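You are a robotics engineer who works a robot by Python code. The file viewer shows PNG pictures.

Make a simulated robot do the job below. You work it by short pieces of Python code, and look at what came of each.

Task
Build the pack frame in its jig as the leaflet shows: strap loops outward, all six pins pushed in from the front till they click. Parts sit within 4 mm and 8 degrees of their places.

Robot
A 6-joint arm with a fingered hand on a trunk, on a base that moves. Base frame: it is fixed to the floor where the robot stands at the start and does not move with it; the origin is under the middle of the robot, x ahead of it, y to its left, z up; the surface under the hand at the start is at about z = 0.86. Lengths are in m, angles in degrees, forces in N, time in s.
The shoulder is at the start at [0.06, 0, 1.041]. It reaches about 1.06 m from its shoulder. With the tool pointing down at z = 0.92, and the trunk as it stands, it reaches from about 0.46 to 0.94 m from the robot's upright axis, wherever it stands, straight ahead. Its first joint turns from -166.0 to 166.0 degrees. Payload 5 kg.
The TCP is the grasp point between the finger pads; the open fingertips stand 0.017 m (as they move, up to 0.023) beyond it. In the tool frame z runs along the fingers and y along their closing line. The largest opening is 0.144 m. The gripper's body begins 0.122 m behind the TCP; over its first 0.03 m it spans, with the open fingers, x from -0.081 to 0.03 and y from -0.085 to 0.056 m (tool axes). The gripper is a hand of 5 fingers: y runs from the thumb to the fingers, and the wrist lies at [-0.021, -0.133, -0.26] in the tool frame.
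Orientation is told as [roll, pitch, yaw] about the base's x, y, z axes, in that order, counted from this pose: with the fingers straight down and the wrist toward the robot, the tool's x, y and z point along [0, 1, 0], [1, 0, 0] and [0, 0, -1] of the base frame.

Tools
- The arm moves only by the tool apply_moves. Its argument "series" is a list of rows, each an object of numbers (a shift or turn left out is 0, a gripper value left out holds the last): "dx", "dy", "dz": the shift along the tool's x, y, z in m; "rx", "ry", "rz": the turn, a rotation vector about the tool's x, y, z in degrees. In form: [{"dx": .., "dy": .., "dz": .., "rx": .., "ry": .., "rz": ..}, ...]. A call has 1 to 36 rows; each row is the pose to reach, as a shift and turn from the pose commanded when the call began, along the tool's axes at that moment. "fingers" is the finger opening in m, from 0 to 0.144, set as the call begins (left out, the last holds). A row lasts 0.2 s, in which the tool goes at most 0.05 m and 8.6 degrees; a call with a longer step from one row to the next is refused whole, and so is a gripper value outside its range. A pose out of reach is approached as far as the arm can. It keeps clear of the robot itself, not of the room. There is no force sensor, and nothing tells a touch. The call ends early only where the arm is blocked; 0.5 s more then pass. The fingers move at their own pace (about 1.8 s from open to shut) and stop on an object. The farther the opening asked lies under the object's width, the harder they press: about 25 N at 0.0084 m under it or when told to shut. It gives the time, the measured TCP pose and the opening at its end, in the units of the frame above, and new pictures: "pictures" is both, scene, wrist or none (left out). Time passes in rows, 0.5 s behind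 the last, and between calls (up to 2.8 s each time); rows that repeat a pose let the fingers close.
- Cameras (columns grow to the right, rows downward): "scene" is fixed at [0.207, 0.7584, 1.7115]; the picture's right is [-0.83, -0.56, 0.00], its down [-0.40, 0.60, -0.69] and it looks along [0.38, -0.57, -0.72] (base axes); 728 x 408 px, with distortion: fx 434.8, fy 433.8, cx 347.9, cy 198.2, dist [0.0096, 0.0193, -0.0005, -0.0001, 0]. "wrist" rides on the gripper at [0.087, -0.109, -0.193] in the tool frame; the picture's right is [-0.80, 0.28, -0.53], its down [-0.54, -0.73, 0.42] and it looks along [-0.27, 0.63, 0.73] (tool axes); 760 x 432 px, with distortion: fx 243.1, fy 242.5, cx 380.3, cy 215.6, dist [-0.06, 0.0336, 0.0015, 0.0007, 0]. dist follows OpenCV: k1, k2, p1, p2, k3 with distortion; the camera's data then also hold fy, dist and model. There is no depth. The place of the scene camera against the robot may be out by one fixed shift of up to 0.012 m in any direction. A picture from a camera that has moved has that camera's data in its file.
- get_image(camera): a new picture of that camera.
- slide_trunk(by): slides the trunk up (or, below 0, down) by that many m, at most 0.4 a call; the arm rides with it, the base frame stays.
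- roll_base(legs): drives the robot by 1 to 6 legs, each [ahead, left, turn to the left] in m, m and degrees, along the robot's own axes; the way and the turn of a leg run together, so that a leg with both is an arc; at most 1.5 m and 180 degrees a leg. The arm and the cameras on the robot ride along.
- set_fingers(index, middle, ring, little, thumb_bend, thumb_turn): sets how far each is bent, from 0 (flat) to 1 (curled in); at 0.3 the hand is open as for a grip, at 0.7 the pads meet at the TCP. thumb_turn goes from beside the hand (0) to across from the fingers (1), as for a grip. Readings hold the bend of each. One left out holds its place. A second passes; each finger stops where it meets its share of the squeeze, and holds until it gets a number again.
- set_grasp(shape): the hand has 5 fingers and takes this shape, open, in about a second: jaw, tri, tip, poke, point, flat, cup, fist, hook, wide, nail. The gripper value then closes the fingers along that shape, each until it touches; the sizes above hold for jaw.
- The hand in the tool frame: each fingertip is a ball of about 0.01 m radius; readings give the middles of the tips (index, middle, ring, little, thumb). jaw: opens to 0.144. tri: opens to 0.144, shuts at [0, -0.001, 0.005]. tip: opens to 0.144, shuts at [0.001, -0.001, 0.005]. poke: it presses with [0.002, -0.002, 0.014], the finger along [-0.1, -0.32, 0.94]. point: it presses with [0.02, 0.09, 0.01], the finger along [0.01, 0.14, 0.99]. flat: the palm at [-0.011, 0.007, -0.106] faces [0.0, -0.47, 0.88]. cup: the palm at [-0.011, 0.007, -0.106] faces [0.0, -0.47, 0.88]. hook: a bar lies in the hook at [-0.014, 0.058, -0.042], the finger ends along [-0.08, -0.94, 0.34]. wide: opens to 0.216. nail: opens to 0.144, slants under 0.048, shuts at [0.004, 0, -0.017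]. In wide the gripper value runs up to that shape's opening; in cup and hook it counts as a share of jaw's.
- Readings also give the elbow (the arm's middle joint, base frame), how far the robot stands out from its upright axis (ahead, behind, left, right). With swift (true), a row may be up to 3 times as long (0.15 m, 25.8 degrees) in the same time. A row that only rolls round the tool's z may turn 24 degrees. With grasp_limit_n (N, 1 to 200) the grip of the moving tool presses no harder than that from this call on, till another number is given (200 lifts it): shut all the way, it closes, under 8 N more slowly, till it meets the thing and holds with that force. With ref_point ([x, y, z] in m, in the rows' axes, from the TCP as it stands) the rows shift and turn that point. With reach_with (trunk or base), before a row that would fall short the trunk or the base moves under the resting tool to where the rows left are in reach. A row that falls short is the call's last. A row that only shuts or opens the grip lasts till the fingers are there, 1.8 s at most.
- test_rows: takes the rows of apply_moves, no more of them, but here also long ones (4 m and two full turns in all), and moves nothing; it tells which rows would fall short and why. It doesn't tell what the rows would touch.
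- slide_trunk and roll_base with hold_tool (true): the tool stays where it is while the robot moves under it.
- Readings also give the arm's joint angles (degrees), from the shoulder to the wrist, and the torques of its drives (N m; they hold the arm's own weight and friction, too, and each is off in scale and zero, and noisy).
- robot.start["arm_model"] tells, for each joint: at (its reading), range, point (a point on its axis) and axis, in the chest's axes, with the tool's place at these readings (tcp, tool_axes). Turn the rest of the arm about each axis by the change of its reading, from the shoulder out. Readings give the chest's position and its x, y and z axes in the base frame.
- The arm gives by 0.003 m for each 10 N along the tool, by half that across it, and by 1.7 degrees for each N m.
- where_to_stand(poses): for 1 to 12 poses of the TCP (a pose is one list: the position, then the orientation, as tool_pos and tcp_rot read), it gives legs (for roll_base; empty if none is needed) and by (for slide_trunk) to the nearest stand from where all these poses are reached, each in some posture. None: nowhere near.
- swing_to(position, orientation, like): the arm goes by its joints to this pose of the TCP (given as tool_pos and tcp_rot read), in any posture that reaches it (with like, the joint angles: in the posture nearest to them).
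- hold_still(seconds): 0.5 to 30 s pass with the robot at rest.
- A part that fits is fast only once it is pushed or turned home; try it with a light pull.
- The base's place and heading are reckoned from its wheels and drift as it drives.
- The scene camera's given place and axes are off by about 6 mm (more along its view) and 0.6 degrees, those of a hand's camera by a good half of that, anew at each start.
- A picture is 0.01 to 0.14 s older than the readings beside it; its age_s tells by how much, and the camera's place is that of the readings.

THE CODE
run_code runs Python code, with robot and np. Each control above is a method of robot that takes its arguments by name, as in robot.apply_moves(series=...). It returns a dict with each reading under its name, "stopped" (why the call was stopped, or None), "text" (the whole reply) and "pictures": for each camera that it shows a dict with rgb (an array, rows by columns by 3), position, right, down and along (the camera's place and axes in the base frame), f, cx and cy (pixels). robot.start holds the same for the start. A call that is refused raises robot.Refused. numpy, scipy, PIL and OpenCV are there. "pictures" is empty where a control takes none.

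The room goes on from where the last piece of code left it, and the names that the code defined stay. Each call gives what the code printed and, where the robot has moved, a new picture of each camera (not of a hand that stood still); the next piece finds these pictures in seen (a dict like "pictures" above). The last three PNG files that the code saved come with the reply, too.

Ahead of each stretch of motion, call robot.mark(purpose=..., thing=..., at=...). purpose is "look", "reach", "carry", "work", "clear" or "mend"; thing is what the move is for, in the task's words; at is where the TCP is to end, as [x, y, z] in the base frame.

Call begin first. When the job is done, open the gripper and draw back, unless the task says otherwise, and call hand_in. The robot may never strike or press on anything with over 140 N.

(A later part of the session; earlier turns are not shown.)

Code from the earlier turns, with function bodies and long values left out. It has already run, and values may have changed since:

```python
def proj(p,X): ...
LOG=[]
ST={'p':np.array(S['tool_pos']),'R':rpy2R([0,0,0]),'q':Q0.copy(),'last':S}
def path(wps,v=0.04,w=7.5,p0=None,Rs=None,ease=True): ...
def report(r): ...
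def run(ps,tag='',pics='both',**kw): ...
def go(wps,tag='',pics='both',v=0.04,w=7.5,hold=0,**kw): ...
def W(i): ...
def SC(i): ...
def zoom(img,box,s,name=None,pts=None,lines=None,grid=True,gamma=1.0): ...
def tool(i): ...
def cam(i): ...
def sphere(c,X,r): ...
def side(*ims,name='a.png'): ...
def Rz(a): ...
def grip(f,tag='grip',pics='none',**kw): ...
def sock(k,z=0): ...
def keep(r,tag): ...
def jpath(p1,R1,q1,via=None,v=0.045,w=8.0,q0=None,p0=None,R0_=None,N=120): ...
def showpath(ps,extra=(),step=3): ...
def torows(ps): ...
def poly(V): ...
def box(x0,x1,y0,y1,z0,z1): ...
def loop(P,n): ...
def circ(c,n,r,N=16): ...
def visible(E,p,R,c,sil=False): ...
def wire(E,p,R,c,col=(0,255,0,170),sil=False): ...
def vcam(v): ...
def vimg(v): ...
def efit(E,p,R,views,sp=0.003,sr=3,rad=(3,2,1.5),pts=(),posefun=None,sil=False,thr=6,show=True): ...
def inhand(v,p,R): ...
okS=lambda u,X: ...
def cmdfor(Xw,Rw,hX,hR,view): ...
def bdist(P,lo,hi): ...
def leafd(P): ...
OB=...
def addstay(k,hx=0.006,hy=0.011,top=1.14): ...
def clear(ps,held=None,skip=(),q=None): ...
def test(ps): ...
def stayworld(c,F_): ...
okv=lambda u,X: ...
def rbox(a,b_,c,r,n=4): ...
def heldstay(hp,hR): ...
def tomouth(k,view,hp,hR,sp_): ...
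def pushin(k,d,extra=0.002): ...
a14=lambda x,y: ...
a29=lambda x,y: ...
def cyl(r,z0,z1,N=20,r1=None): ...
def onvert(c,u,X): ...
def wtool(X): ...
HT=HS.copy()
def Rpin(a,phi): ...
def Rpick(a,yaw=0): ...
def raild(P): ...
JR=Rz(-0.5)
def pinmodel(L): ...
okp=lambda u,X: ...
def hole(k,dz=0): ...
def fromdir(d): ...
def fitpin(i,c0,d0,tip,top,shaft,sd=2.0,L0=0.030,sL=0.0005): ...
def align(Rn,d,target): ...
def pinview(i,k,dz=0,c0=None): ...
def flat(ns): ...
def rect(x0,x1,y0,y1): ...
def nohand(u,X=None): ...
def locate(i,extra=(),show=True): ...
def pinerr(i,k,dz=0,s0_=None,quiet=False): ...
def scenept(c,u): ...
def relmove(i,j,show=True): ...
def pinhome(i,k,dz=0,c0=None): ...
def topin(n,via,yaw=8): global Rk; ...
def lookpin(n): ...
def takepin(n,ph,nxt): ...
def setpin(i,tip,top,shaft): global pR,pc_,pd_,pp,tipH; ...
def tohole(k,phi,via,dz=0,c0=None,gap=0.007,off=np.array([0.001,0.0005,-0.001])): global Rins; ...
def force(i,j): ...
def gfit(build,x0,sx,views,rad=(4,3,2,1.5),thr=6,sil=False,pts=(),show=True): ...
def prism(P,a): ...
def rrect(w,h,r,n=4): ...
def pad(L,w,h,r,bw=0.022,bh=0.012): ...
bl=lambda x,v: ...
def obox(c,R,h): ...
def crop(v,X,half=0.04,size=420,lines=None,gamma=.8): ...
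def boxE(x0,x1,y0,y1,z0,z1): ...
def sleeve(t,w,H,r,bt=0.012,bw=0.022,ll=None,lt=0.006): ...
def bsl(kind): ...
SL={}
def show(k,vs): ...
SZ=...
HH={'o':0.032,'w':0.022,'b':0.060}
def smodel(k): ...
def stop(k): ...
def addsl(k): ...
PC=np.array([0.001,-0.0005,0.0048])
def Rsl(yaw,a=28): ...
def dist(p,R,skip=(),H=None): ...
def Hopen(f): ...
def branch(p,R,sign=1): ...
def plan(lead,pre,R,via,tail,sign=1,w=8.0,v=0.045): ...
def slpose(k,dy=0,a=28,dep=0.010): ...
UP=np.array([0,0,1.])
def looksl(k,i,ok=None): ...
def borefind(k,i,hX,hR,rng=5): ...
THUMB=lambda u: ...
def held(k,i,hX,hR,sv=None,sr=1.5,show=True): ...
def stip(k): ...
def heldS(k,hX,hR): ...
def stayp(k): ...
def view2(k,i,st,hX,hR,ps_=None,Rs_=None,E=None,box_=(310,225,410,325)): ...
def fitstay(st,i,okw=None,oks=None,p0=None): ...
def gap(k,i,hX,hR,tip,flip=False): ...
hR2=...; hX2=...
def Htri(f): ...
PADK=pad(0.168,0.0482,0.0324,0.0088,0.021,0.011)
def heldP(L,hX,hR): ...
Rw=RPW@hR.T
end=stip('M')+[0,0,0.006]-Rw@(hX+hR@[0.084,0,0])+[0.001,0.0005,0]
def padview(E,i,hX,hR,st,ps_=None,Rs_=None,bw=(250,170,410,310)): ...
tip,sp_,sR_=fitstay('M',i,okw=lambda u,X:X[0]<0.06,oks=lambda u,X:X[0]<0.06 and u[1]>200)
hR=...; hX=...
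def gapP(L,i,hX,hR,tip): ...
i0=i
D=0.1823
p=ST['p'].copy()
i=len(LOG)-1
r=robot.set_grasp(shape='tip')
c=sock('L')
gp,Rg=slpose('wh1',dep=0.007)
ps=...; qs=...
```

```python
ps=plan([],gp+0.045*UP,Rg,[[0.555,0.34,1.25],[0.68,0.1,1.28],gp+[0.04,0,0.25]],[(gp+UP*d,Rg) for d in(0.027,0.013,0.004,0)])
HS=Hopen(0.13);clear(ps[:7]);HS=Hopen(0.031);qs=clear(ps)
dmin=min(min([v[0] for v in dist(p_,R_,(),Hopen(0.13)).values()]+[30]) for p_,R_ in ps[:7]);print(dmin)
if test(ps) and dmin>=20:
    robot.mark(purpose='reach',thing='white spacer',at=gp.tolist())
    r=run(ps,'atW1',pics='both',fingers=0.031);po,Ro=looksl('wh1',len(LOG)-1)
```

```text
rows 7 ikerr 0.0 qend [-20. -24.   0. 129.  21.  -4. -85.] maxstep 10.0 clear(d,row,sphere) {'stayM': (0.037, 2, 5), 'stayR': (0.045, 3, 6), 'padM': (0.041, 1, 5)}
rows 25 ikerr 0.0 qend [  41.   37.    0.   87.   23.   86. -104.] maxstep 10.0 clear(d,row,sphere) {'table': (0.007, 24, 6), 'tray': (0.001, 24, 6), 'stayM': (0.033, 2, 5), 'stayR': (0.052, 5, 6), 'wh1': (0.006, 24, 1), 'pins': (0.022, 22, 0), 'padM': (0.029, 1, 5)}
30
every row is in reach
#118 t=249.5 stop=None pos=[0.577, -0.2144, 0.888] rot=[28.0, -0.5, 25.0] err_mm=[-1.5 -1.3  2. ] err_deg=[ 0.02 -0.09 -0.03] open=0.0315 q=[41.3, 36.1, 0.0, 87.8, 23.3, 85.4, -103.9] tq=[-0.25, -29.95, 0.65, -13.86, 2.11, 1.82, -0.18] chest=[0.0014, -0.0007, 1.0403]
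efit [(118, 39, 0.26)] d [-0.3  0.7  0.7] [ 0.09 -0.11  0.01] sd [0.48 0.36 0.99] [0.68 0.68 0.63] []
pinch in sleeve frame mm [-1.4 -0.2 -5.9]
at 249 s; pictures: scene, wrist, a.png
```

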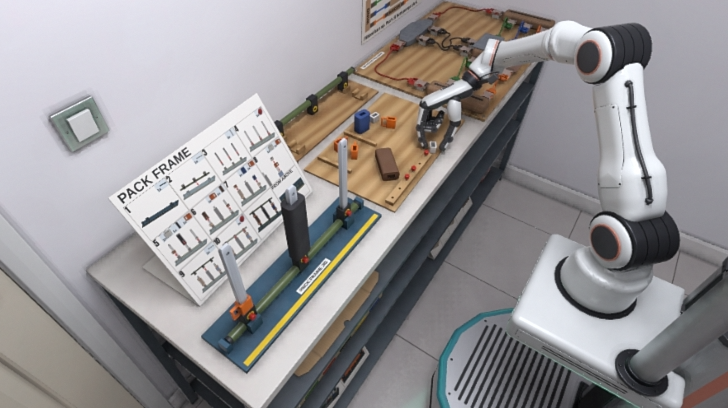

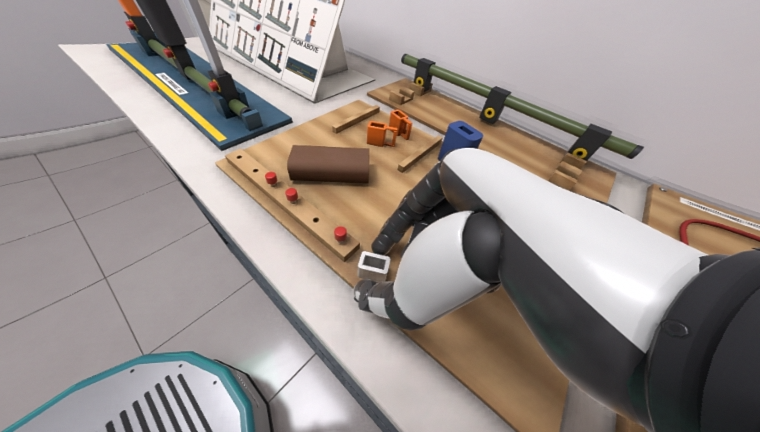

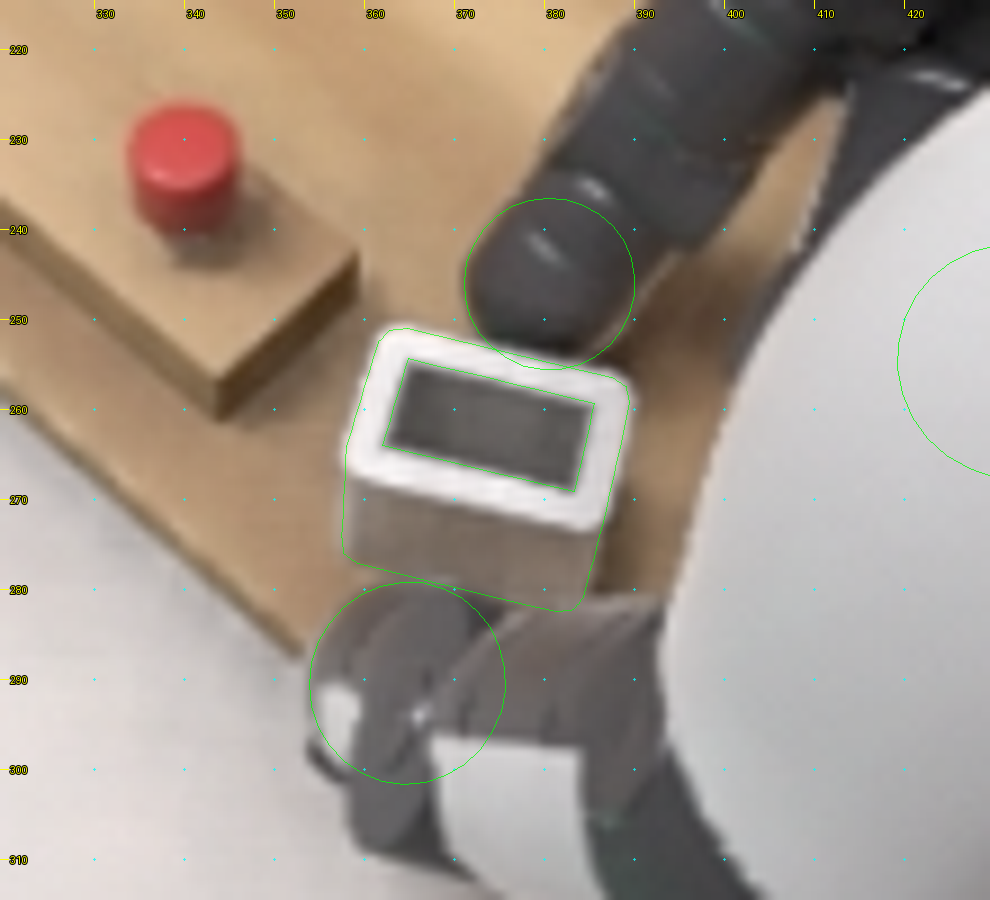

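```python
def grabsl(k,dep,flip=False,a=28,dz=0.0,N=12):
    global hX,hR,HS
    r=run([(ST['p']+[0,0,dz],ST['R'])]*4,'grip'+k,pics='wrist',fingers=0.0,grasp_limit_n=N);print(r['fingertips'][0],r['fingertips'][4]);i=len(LOG)-1
    hR=Rsl(0,a).T@(Rz(180) if flip else np.eye(3));hX=PC+hR@[0,0,dep];hX,hR=held(k,i,hX,hR)
    t,R=tool(i);zoom(W(i)['rgb'],(320,225,410,305),11,'a.png',gamma=.8,lines=wire(smodel(k),t+R@hX,R@hR,cam(i),sil=True))
    OB.pop(k,None);HS=Hopen(SZ[k[0]][0])
def plancarry(k,st,via,flip=False,side_=-0.028):
    global end,Rw
    Rw=JR@(Rz(180) if flip else np.eye(3))@hR.T;end=stip(st)+JR@[0.0005,side_,0.007+HH[k[0]]]-Rw@hX;p=ST['p']
    ps=plan([(p+UP*d,ST['R']) for d in(0.006,0.02,0.045)],end-JR@[0,0.02,-0.002],Rw,via,[(end-JR@[0,d,0],Rw) for d in(0.006,0)])
    clear(ps,heldS(k,hX,hR));return ps if test(ps) else None
grabsl('wh1',0.007,dz=-0.001)
ps=plancarry('wh1','R',[ST['p']+[0.01,0,0.25],[0.63,0.0,1.19]])
```

```text
#119 t=250.7 stop=None pos=[0.5771, -0.2147, 0.8863] rot=[28.0, -0.4, 25.0] err_mm=[-1.4 -1.6  1.3] err_deg=[-0.02  0.   -0.03] open=0.0171 q=[41.3, 36.3, 0.0, 87.8, 23.3, 85.3, -104.0] tq=[0.07, -28.71, 0.32, -12.79, 2.09, 1.72, -0.23] chest=[0.0014, -0.0007, 1.0402]
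[0.0008, 0.0141, 0.0061] [-0.0003, -0.0252, 0.0041]
efit [(119, 33, 0.29)] d [ 0.1  0.2 -0.2] [-0.41 -0.33 -0.49] sd [0.3  0.37 0.57] [1.41 1.37 1.21] []
shift [-2.  4.] pinch in sleeve mm [ 4.5 -0.8 -7.3] tilt vs nominal [-0.4 -0.6  0.2]
rows 17 ikerr 0.0 qend [ -2.  -3.   0. 100.  13.  51. -10.] maxstep 9.0 clear(d,row,sphere) {'table': (0.002, 0, 28), 'tray': (-0.003, 0, 28), 'stayR': (0.005, 16, 28), 'pins': (0.022, 0, 0)}
every row is in reach
at 251 s; pictures: scene, wrist, a.png
```

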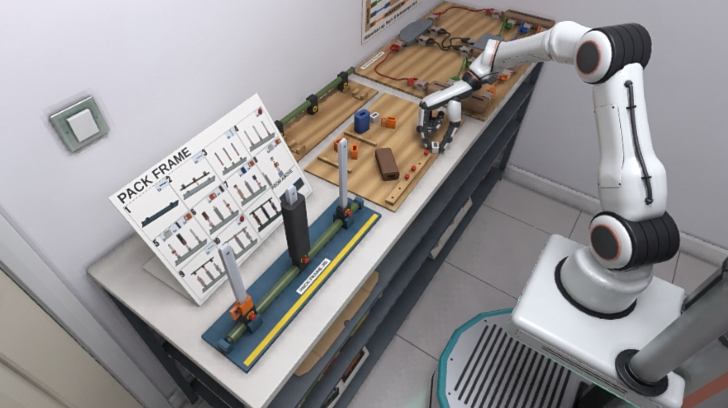

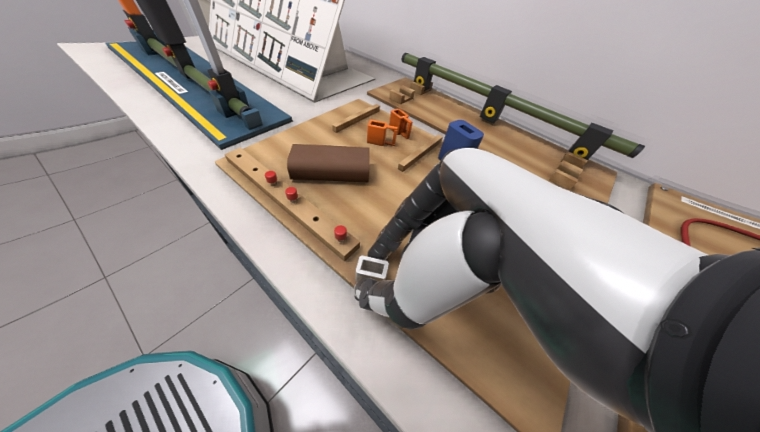

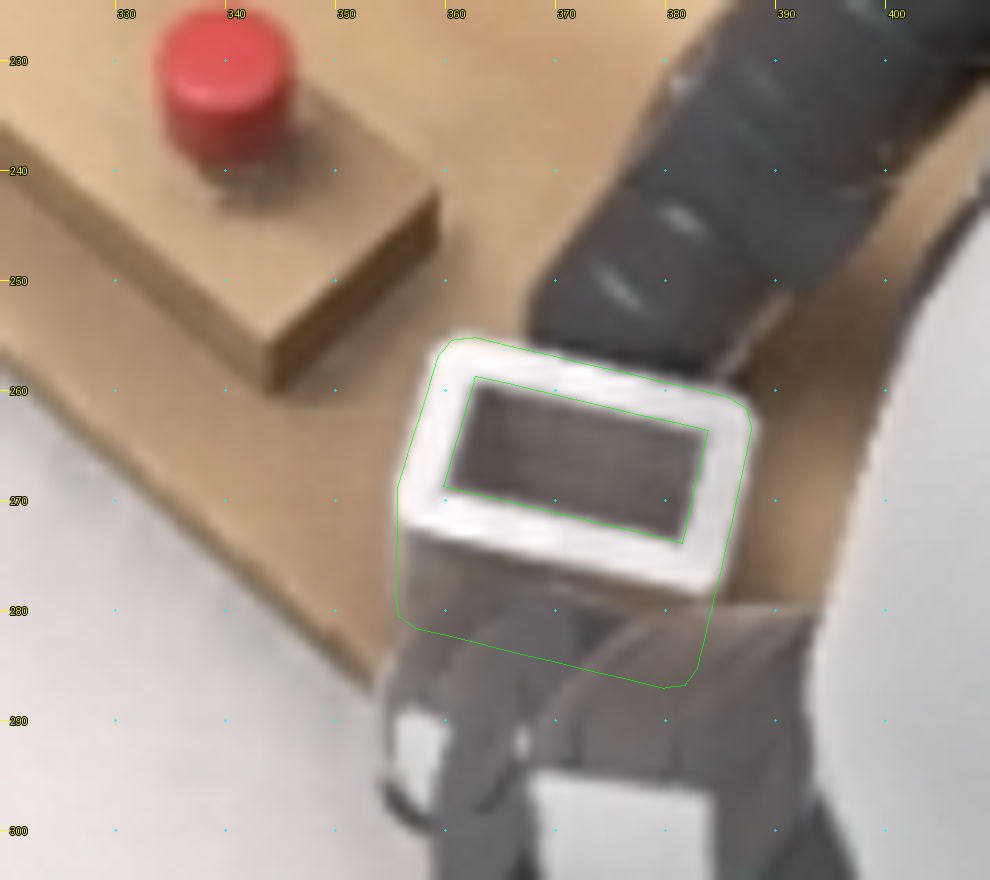

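```python
robot.mark(purpose='carry',thing='white spacer',at=end.tolist())
p=ST['p'].copy();R_=ST['R']
r=run([(p+UP*d,R_) for d in(0.0015,0.003,0.006,0.014,0.028,0.045)],'liftW1',pics='wrist');i=len(LOG)-1;print(r['fingertips'][0],r['fingertips'][4])
THUMB=lambda u:(np.hypot(u[0]-368,u[1]-(hvy+23))<14.5) or (u[0]>370 and u[1]>hvy+11) or u[0]>392
hvy=wtool(hX)[0][1];hX,hR=held('wh1',i,hX,hR)
t,R=tool(i);zoom(W(i)['rgb'],(320,225,410,305),11,'a.png',gamma=.8,lines=wire(smodel('wh1'),t+R@hX,R@hR,cam(i),sil=True))
```

```text
#120 t=252.4 stop=None pos=[0.5771, -0.2124, 0.9323] rot=[27.7, -0.5, 24.8] err_mm=[-1.4  0.7  2.3] err_deg=[-0.25 -0.21 -0.23] open=0.015 q=[41.2, 32.7, 0.0, 86.4, 20.8, 89.3, -101.7] tq=[-0.41, -28.52, 0.99, -14.41, 2.11, 1.97, -0.07] chest=[0.0014, -0.0007, 1.0402]
[0.0022, 0.0121, 0.0055] [0.0, -0.022, 0.0032]
efit [(120, 44, 0.24)] d [ 0.1  0.1 -0.2] [ 0.01  0.46 -0.01] sd [0.28 0.34 0.56] [1.22 1.22 1.11] []
shift [ 0.25 -0.5 ] pinch in sleeve mm [ 3.8 -0.7 -7.5] tilt vs nominal [ 0.1 -0.6  0.2]
at 252 s; pictures: scene, wrist, a.png
```

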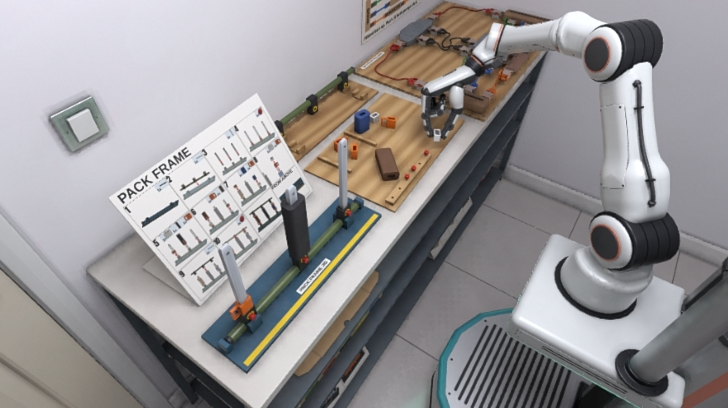

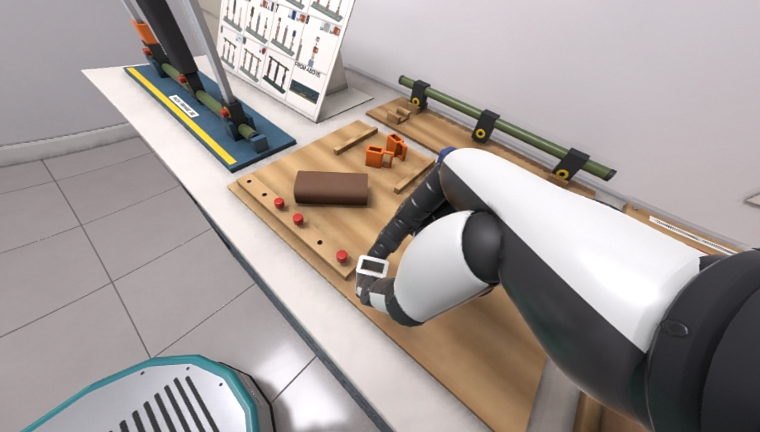

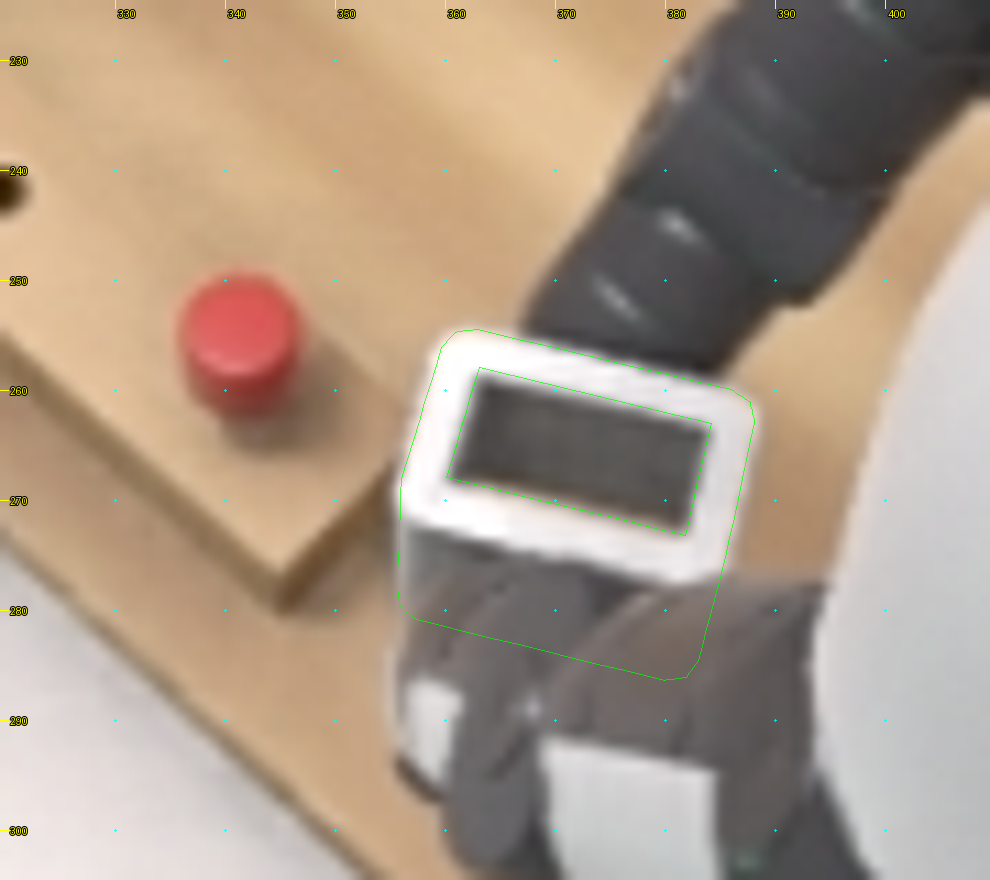

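```python
def plancarry(k,st,via,flip=False,side_=-0.028,lead=(0.006,0.02,0.045)):
    global end,Rw
    Rw=JR@(Rz(180) if flip else np.eye(3))@hR.T;end=stip(st)+JR@[0.0005,side_,0.007+HH[k[0]]]-Rw@hX;p=ST['p']
    ps=plan([(p+UP*d,ST['R']) for d in lead],end-JR@[0,0.02,-0.002],Rw,via,[(end-JR@[0,d,0],Rw) for d in(0.006,0)])
    clear(ps,heldS(k,hX,hR));return ps if test(ps) else None
def atpre(k,st,flip=False,top=0.03):
    global hX,hR,tip,sp_,sR_,hvy
    i=len(LOG)-1;locate(i);hvy=wtool(hX)[0][1];hX,hR=held(k,i,hX,hR)
    tip,sp_,sR_=fitstay(st,i,okw=lambda u,X:X[0]<top and not(u[0]>353 and u[1]<hvy+45) and u[1]>hvy+12,oks=lambda u,X:X[0]<top and X[0]>-0.114)
    e=gap(k,i,hX,hR,tip,flip);view2(k,i,st,hX,hR,sp_,sR_);return e
ps=plancarry('wh1','R',[ST['p']+[0.01,0,0.2],[0.63,0.0,1.19]],lead=())
if ps: r=run(ps,'preW1',pics='both');e=atpre('wh1','R')
```

```text
rows 14 ikerr 0.0 qend [ -2.  -3.   0. 100.  12.  51. -10.] maxstep 9.0 clear(d,row,sphere) {'tray': (0.058, 0, 28), 'stayR': (0.005, 13, 28), 'pins': (0.042, 0, 28)}
every row is in reach
#121 t=256.1 stop=None pos=[0.6367, 0.1432, 1.1648] rot=[28.0, 0.2, -4.7] err_mm=[-0.9  1.5  0.6] err_deg=[0.11 0.02 0.16] open=0.015 q=[-1.6, -3.1, 0.0, 100.0, 12.6, 51.5, -10.1] tq=[-0.06, -18.73, 0.91, -17.79, 1.01, -1.53, -0.24] chest=[0.002, 0.0015, 1.0406]
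efit [(121, 211, 0.18)] d [0.1 0.4 0.6] [ 0.12 -0.01  0.01] sd [0.59 0.63 0.77] [0.1  0.11 0.04] []
efit [(121, 42, 0.24)] d [ 0.3  0.1 -0.1] [-0.24  0.76  0.22] sd [0.3  0.35 0.56] [1.27 1.35 1.17] []
shift [0.25 0.25] pinch in sleeve mm [ 3.8 -0.7 -7.8] tilt vs nominal [ 0.8 -0.8 -0.1]
gfit [(121, 16, 0.27), ('S121', 30, 0.12)] 
  x [-0.0004  0.001  -0.    ] sd [0.0003 0.0003 0.0003]
bore-tip mm [  0.3 -28.    8.4] turn [ 0.7 -0.1 -0.2]
at 256 s; pictures: scene, wrist, a.png
```

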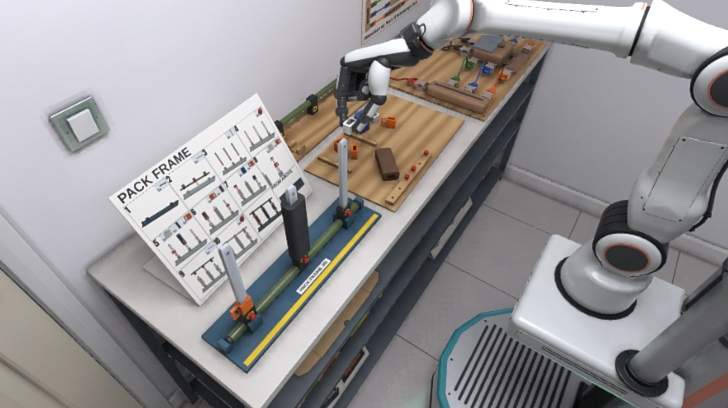

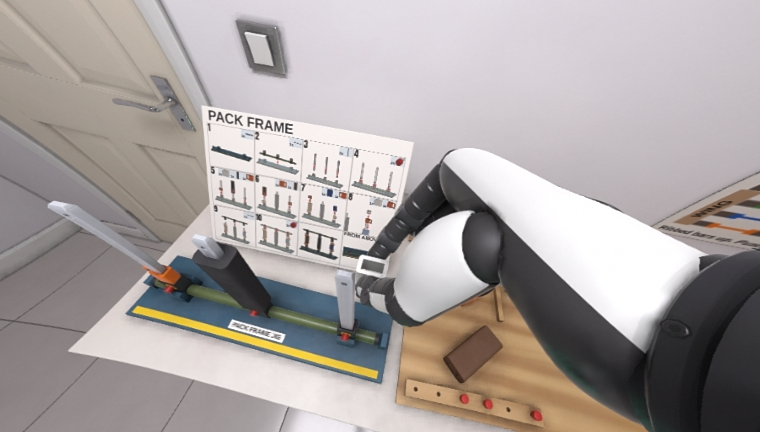

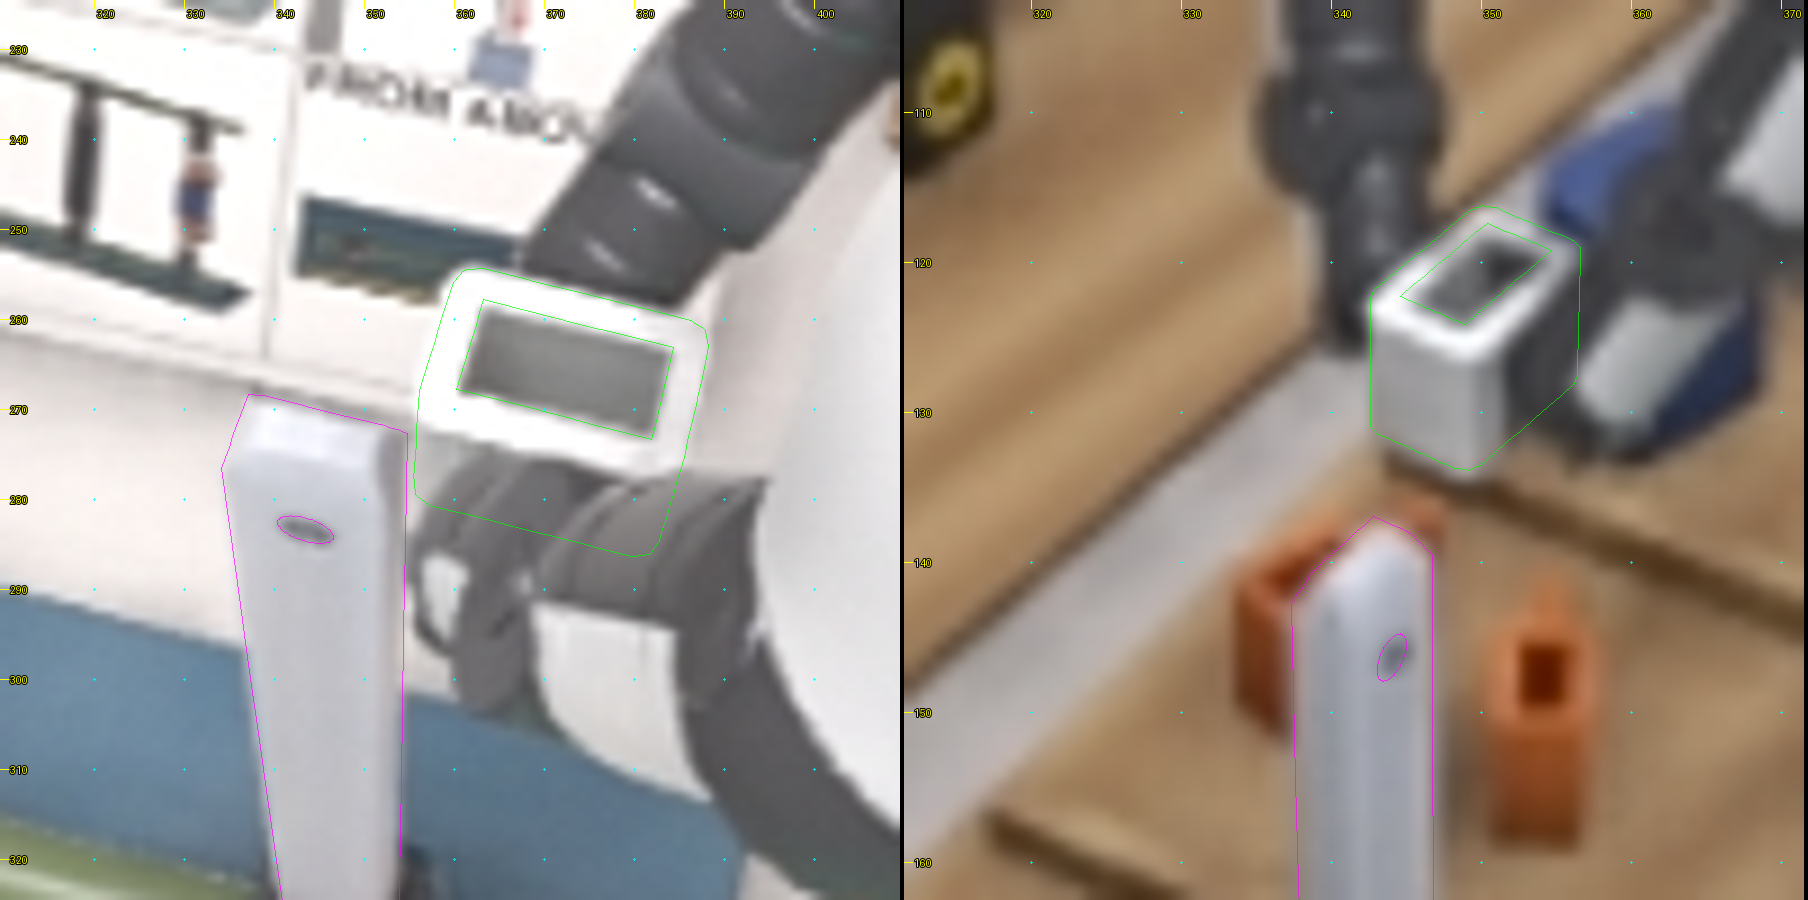

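```python
def over_thread(k,st,e,flip=False):
    global hX2,hR2
    p=ST['p'].copy();d=-JR@e
    go([(p+[d[0],d[1],-0.002],None,0.012),(p+[d[0],d[1],d[2]+0.002],None,0.004)],'over'+k,pics='both');i0=len(LOG)-1
    locate(i0,show=False);e=gap(k,i0,hX,hR,tip,flip)
    if np.abs(e[:2]).max()>0.0016: view2(k,i0,st,hX,hR,sp_,sR_);return None
    p=ST['p'].copy()-JR@[e[0]*0.7,e[1]*0.7,0]
    go([(p+[0,0,-e[2]-0.007],None,0.004),(p+[0,0,-e[2]-0.017],None,0.007)],'on'+k,pics='both');i=len(LOG)-1
    F=force(i,i0)[0];print('F',F.round(1));locate(i,show=False);hX2,hR2=held(k,i,hX,hR);e=gap(k,i,hX2,hR2,tip,flip);view2(k,i,st,hX2,hR2,sp_,sR_)
    return e if e[2]<-0.012 and abs(F[2])<4 else None
e=over_thread('wh1','R',e)
```

```text
#122 t=257.4 stop=None pos=[0.6372, 0.1701, 1.1584] rot=[28.0, 0.2, -4.7] err_mm=[-0.4  0.4  0.6] err_deg=[0.11 0.02 0.16] open=0.0137 q=[-5.2, -2.6, 0.0, 100.6, 10.9, 48.6, -5.3] tq=[-0.33, -18.38, 0.97, -17.73, 0.88, -1.77, -0.18] chest=[0.002, 0.0016, 1.0406]
bore-tip mm [ 1.  -1.   1.1] turn [ 0.7 -0.1 -0.2]
#123 t=258.7 stop=None pos=[0.6367, 0.1698, 1.1403] rot=[28.0, 0.2, -4.7] err_mm=[-0.2 -0.6  0.6] err_deg=[0.11 0.02 0.16] open=0.0137 q=[-5.2, -2.6, 0.0, 103.0, 13.0, 45.9, -6.1] tq=[-0.16, -19.26, 0.91, -17.68, 0.83, -1.79, -0.13] chest=[0.002, 0.0016, 1.0406]
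F [-0.7 -0.7  0.8]
efit [(123, 41, 0.27)] d [ 0.2  0.  -0.2] [-0.21  0.12 -0.65] sd [0.29 0.35 0.57] [1.28 1.06 1.15] []
shift [0. 0.] pinch in sleeve mm [ 3.7 -0.8 -8. ] tilt vs nominal [ 0.9 -1.2  0.4]
bore-tip mm [  0.2  -0.6 -17.7] turn [ 0.9 -0.6  0.3]
at 259 s; pictures: scene, wrist, a.png
```

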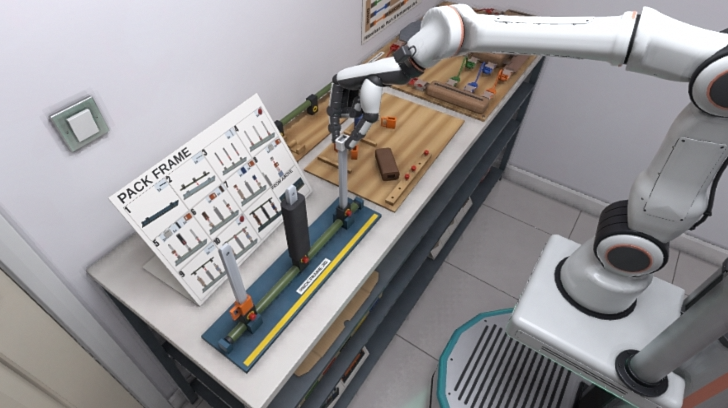

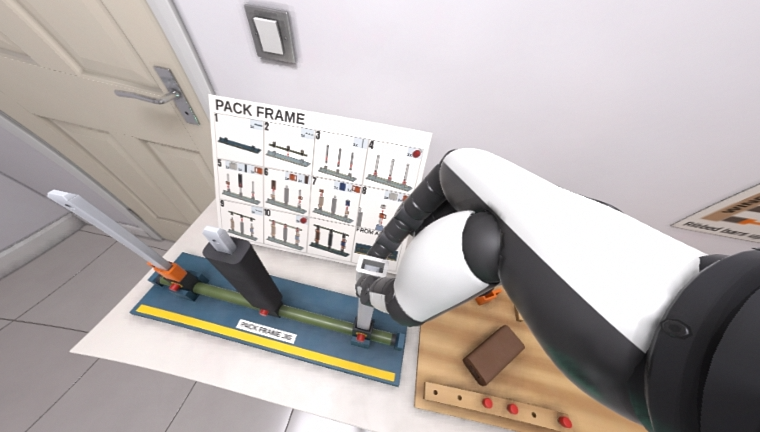

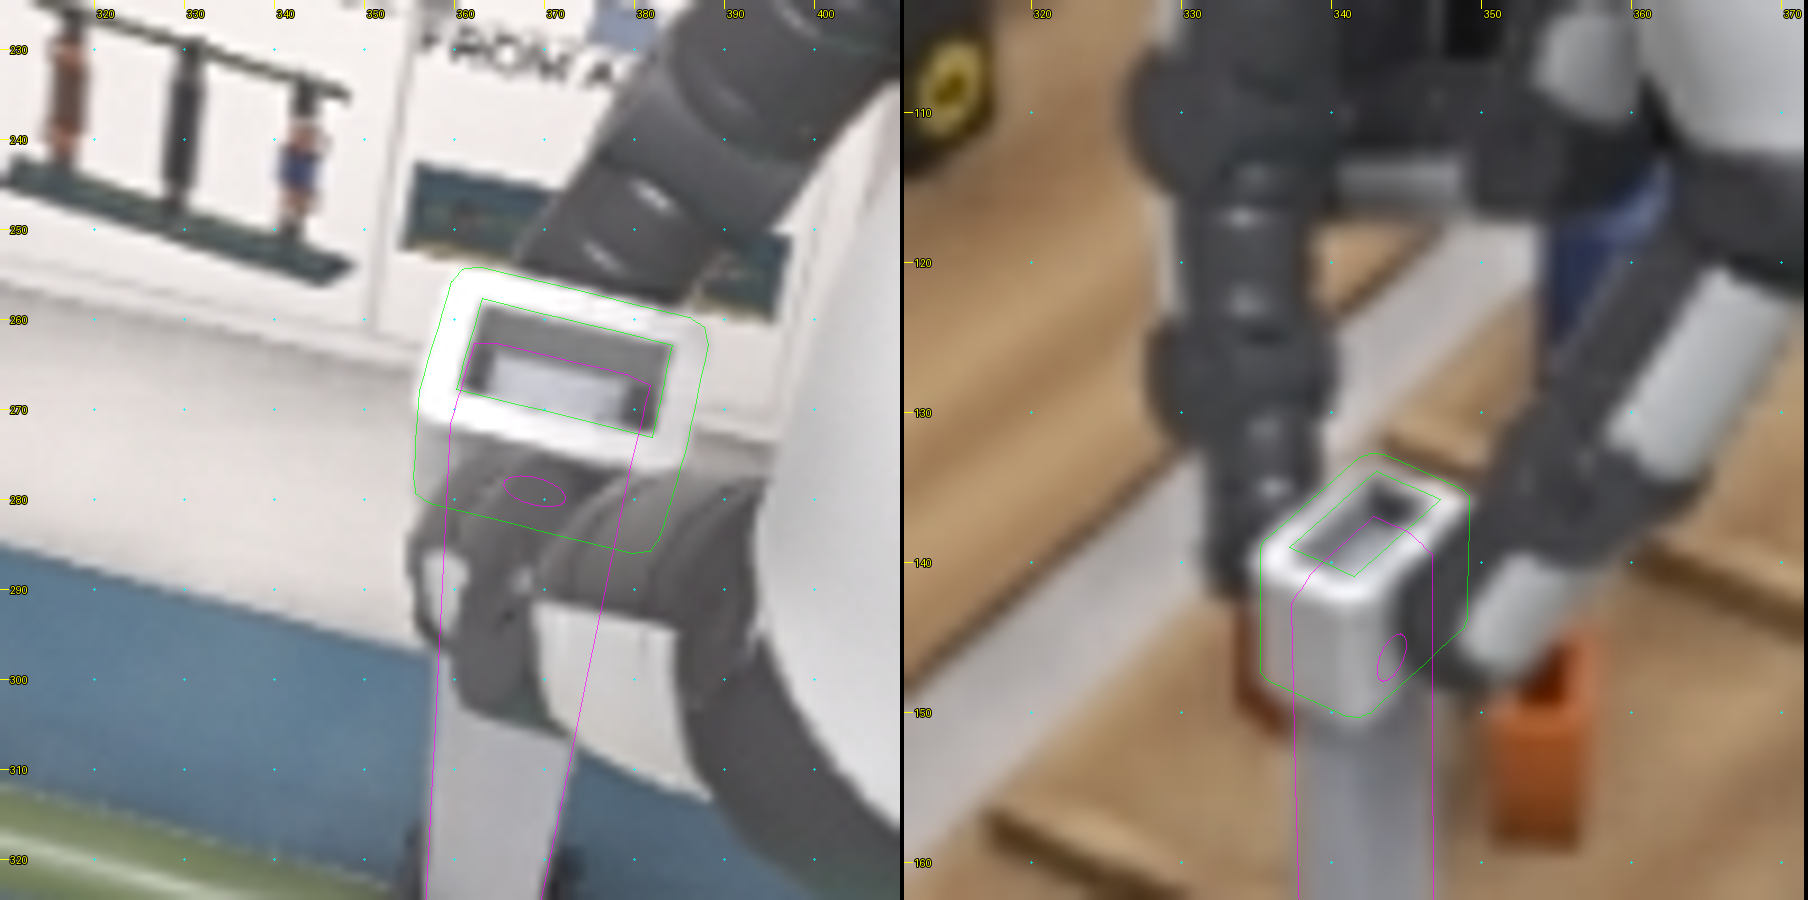

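```python
def slide(k,st,e,zbot,dxy=(0,0),flip=False):
    p=ST['p'].copy()+[dxy[0],dxy[1],0];D=tip[2]+e[2]-zbot-0.0003
    ps=path([(p+[0,0,-D+0.012],None,0.022),(p+[0,0,-D],None,0.006)]);clear(ps,skip=('stay'+st,))
    if not test(ps): return
    run(ps,'down'+k,pics='both');i=len(LOG)-1
    locate(i,show=False);e=gap(k,i,hX,hR,np.r_[sock(st)[:2],zbot],flip);t,R=tool(i)
    u=proj(cam('S'),np.r_[sock(st)[:2],zbot]).astype(int);L=lambda c:wire(smodel(k),t+R@hX,R@hR,c,sil=True)
    side(zoom(W(i)['rgb'],(310,225,410,325),8,gamma=.8,lines=L(cam(i))),zoom(SC(i)['rgb'],(u[0]-30,u[1]-35,u[0]+30,u[1]+25),13,gamma=.8));return e
e=slide('wh1','R',e,0.9336,(0,0.0003))
for a in(28,24,20):
    for dep in(0.010,0.007):
        g_,R_=slpose('or2',180,a,dep);print(a,dep,dist(g_,R_,('tray','table','or2'),Hopen(0.029)))
    R_=Rsl(-0.5,a);print('  place',dist(np.r_[sock('R')[:2],0.98]-R_@PC,R_,(),Hopen(0.0186)[7:]))
```

```text
rows 11 ikerr 0.0 qend [ -5.   7.   0. 120.  51.  21. -35.] maxstep 6.0 clear(d,row,sphere) {'rail': (-0.0, 10, 6)}
every row is in reach
#124 t=261.4 stop=None pos=[0.6362, 0.1699, 0.9529] rot=[28.0, 0.2, -4.7] err_mm=[-0.7 -0.8  0.6] err_deg=[0.11 0.02 0.16] open=0.0136 q=[-5.2, 6.9, 0.0, 119.7, 50.9, 21.6, -34.8] tq=[-0.42, -21.13, 1.13, -16.26, 0.52, -0.73, -0.17] chest=[0.0021, 0.0016, 1.0406]
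bore-tip mm [ 0.1 -0.   1.4] turn [ 0.9 -0.1 -0.1]
28 0.01 {'blue': (-1, 14), 'brown': (15, 4), 'or1': (5, 2), 'ribs': (28, 12)}
28 0.007 {'blue': (-1, 14), 'brown': (17, 4), 'or1': (6, 2)}
  place {'stayR': (18, 8)}
24 0.01 {'blue': (2, 14), 'brown': (15, 4), 'or1': (6, 2)}
24 0.007 {'blue': (4, 14), 'brown': (17, 4), 'or1': (7, 2)}
  place {'stayR': (11, 8)}
20 0.01 {'blue': (8, 14), 'brown': (15, 4), 'or1': (7, 2)}
20 0.007 {'blue': (9, 14), 'brown': (17, 4), 'or1': (8, 2)}
  place {'stayR': (4, 8)}
at 261 s; pictures: scene, wrist, a.png
```

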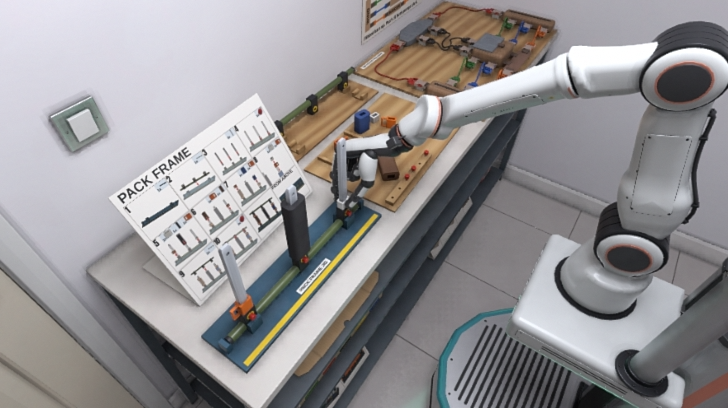

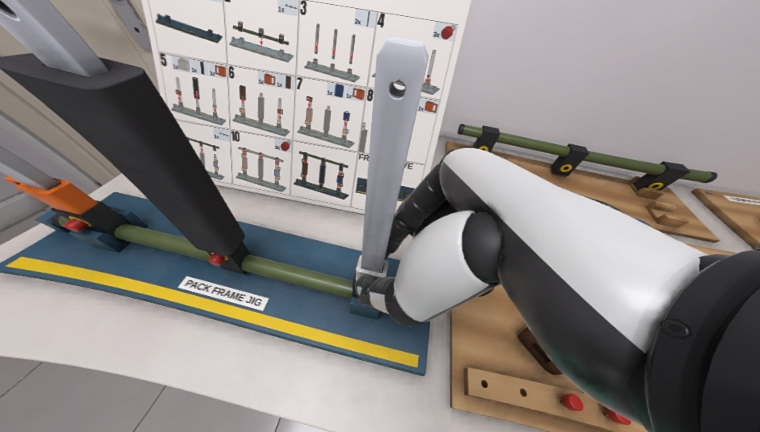

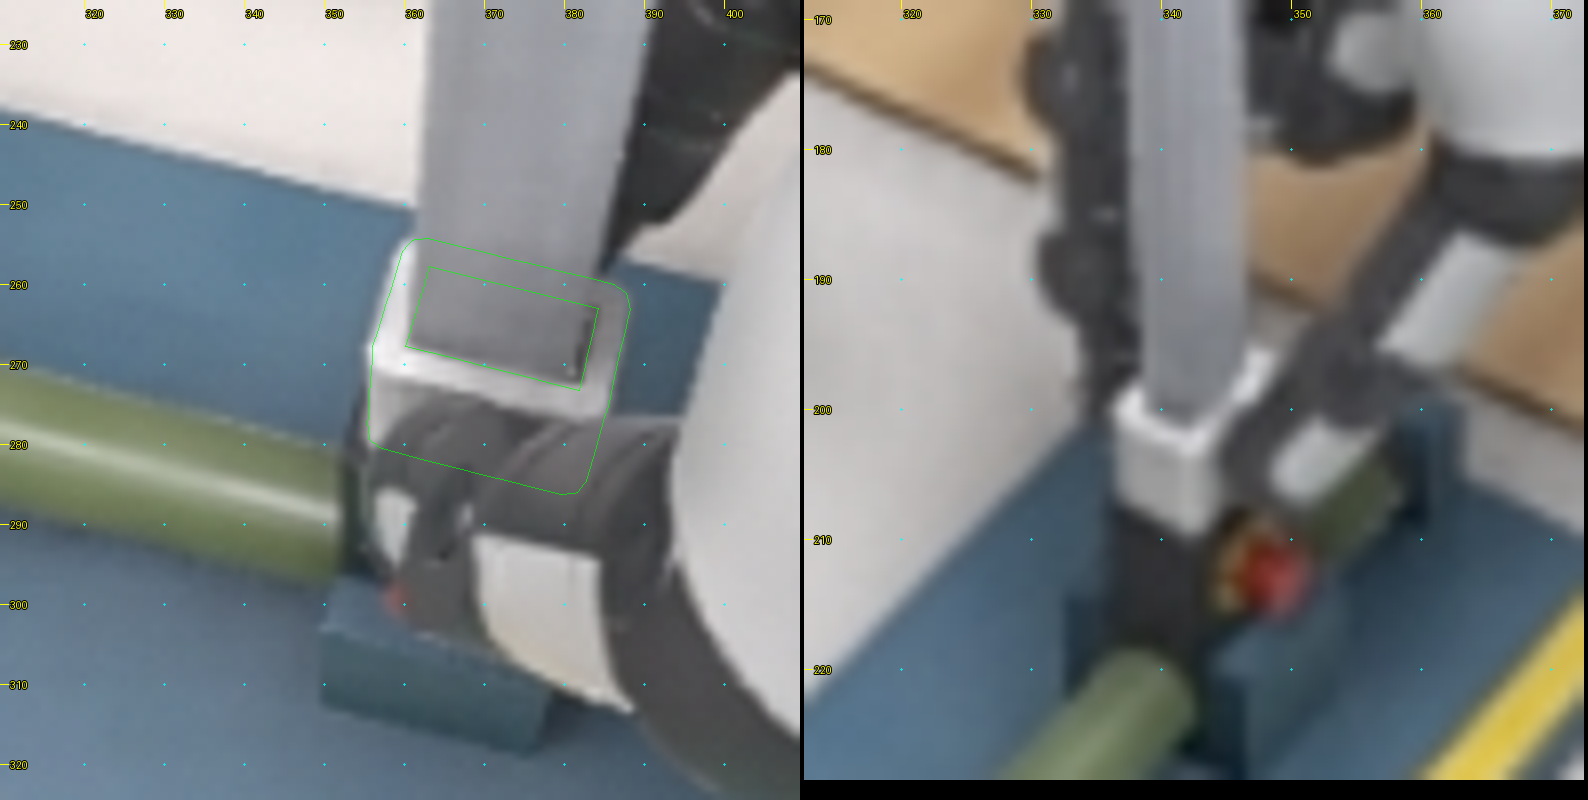

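```python
def handover(i,f,half=0.11,sel=None):
    t,R=tool(i);H=Hopen(f);c=cam('S');ctr=t+R@[-0.02,0,-0.06]
    L=[(sphere(c,t+R@h[:3],h[3]),(255,0,0,220) if k in(12,14,13,11) else (0,255,0,150)) for k,h in enumerate(H) if k<20]
    L=[(a[0] if isinstance(a,tuple) else a,col) for a,col in L]
    return crop(f'S{i}',ctr,half,600,lines=L,gamma=.7)
side(handover(121,0.0186),handover(101,0.0186),handover(120,0.0186) if 'scene' in LOG[120]['r']['pictures'] else handover(118,0.031),name='a.png')
side(handover(99,0.033),handover(86,0.024),handover(84,0.024) if 'scene' in LOG[84]['r']['pictures'] else handover(74,0.012),name='b.png')
```

```text
at 261 s; pictures: a.png, b.png
```

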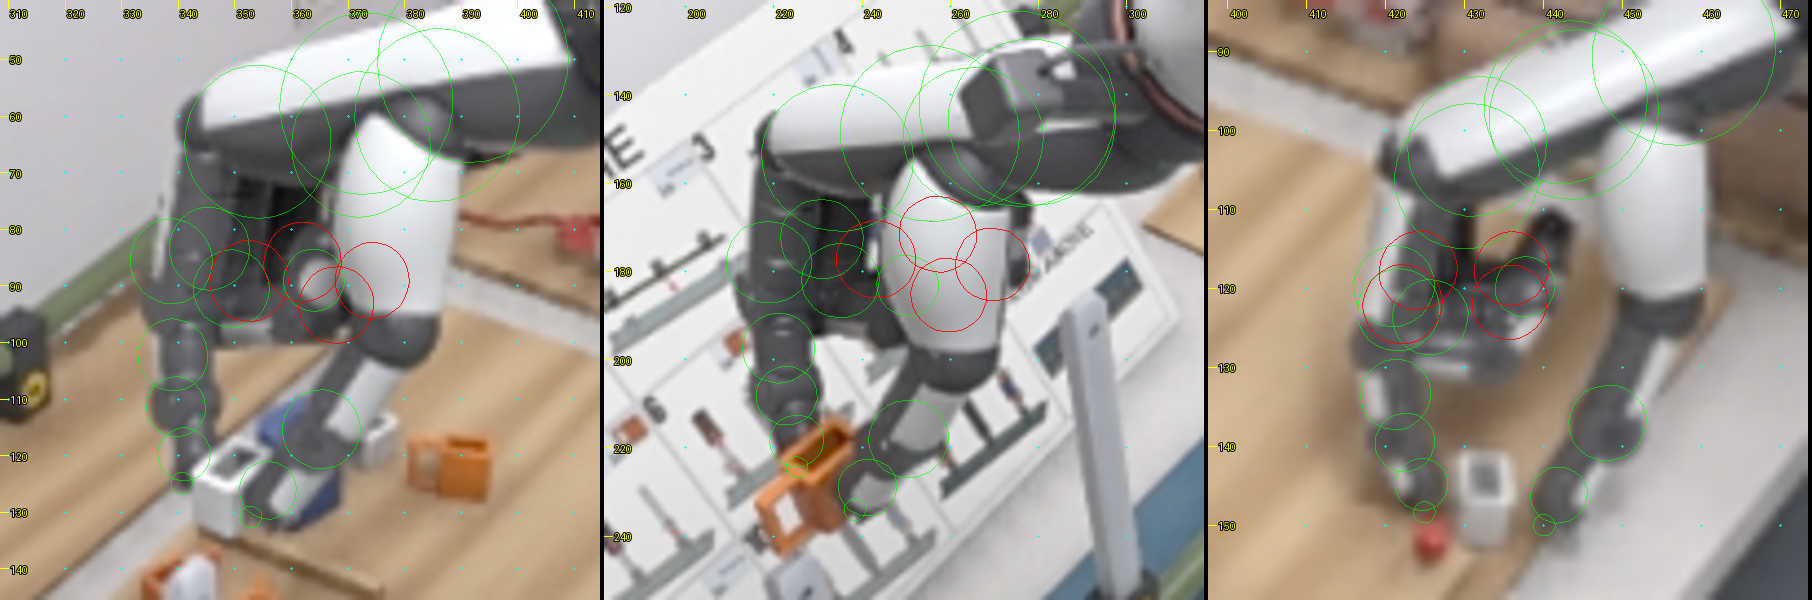

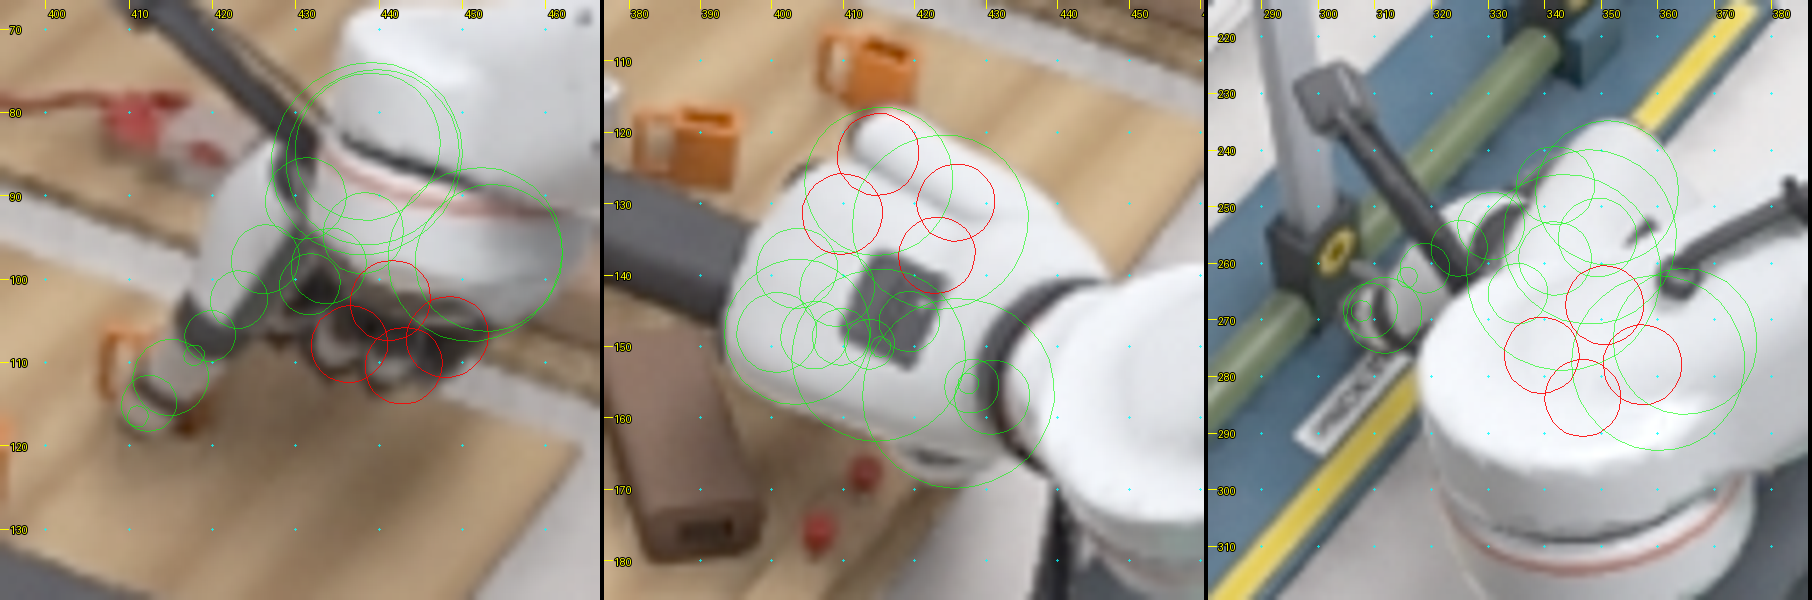

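```python
HT=np.r_[HT,[[-0.014,0.008,-0.048,0.012]]]
_Hopen=Hopen
def Hopen(f): return np.r_[_Hopen(f),HT[-1:]]
c=sock('R');OB['stackR']=obox(c+[0,0,0.017+0.011],JR,[0.0095,0.0145,0.011])
p=ST['p'].copy();robot.mark(purpose='clear',thing='white spacer',at=(p+[0,-0.03,0.03]).tolist())
grip(0.034,'relW1')
HS=Hopen(0.029);gp,Rg=slpose('or2',180,24,0.008);gp=gp+Rz(SL['or2'][2]+180)@[0,0.002,0]
ps=plan([(p+d,ST['R']) for d in np.array([(0,-0.004,0.006),(0,-0.018,0.02),(0.003,-0.045,0.038)])],gp+0.045*UP,Rg,[[0.66,0.07,1.02],gp+[0,0.01,0.11]],[(gp+UP*d,Rg) for d in(0.027,0.013,0.004,0)])
qs=clear(ps[1:]);print(dist(gp,Rg,('tray','table'),HS))
if test(ps):
    robot.mark(purpose='reach',thing='orange strap loop',at=gp.tolist())
    r=run(ps,'atO2',pics='both',fingers=0.030);po,Ro=looksl('or2',len(LOG)-1,ok=lambda u,X:X[2]>-0.001 and u[0]<391)
```

```text
#125 t=262.9 stop=None pos=[0.6363, 0.17, 0.9533] rot=[28.0, 0.2, -4.7] err_mm=[-0.6 -0.7  1. ] err_deg=[0.11 0.02 0.16] open=0.0348 q=[-5.2, 6.8, 0.0, 119.7, 50.8, 21.6, -34.7] tq=[0.31, -20.76, 0.43, -15.96, 0.56, -0.71, -0.23] chest=[0.0021, 0.0016, 1.0406]
   tips [0.0002, 0.0278, 0.0068] [-0.0131, -0.0055, -0.0683] [-0.0001, -0.0282, 0.0036]
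rows 13 ikerr 0.0 qend [ 20.  45.   0.  70.  29.  72. -82.] maxstep 10.0 clear(d,row,sphere) {'table': (0.015, 12, 6), 'rail': (0.02, 0, 6), 'tray': (0.01, 12, 6), 'blue': (0.005, 12, 14), 'stayR': (0.006, 0, 1), 'brown': (0.016, 12, 4), 'or1': (0.008, 12, 2), 'or2': (0.005, 12, 1), 'ribs': (0.037, 12, 12), 'stackR': (0.004, 0, 6)}
{'blue': (5, 14), 'brown': (16, 4), 'or1': (8, 2), 'or2': (5, 1)}
every row is in reach
#126 t=266.4 stop=None pos=[0.7545, -0.0557, 0.8947] rot=[23.9, -0.8, 26.1] err_mm=[-0.6  0.5 -0.5] err_deg=[-0.07 -0.15  0.08] open=0.0281 q=[20.2, 45.1, 0.0, 70.1, 29.2, 72.2, -81.8] tq=[-0.04, -34.29, 0.07, -15.53, 2.1, 0.87, -0.2] chest=[0.0014, 0.0, 1.0407]
efit [(126, 38, 0.17)] d [-0.5  1.1  0.4] [ 0.06 -0.14  0.04] sd [0.5  0.31 0.97] [0.67 0.68 0.63] []
pinch in sleeve frame mm [ 0.3 -0.7 -8.9]
at 266 s; pictures: scene, wrist, a.png
```

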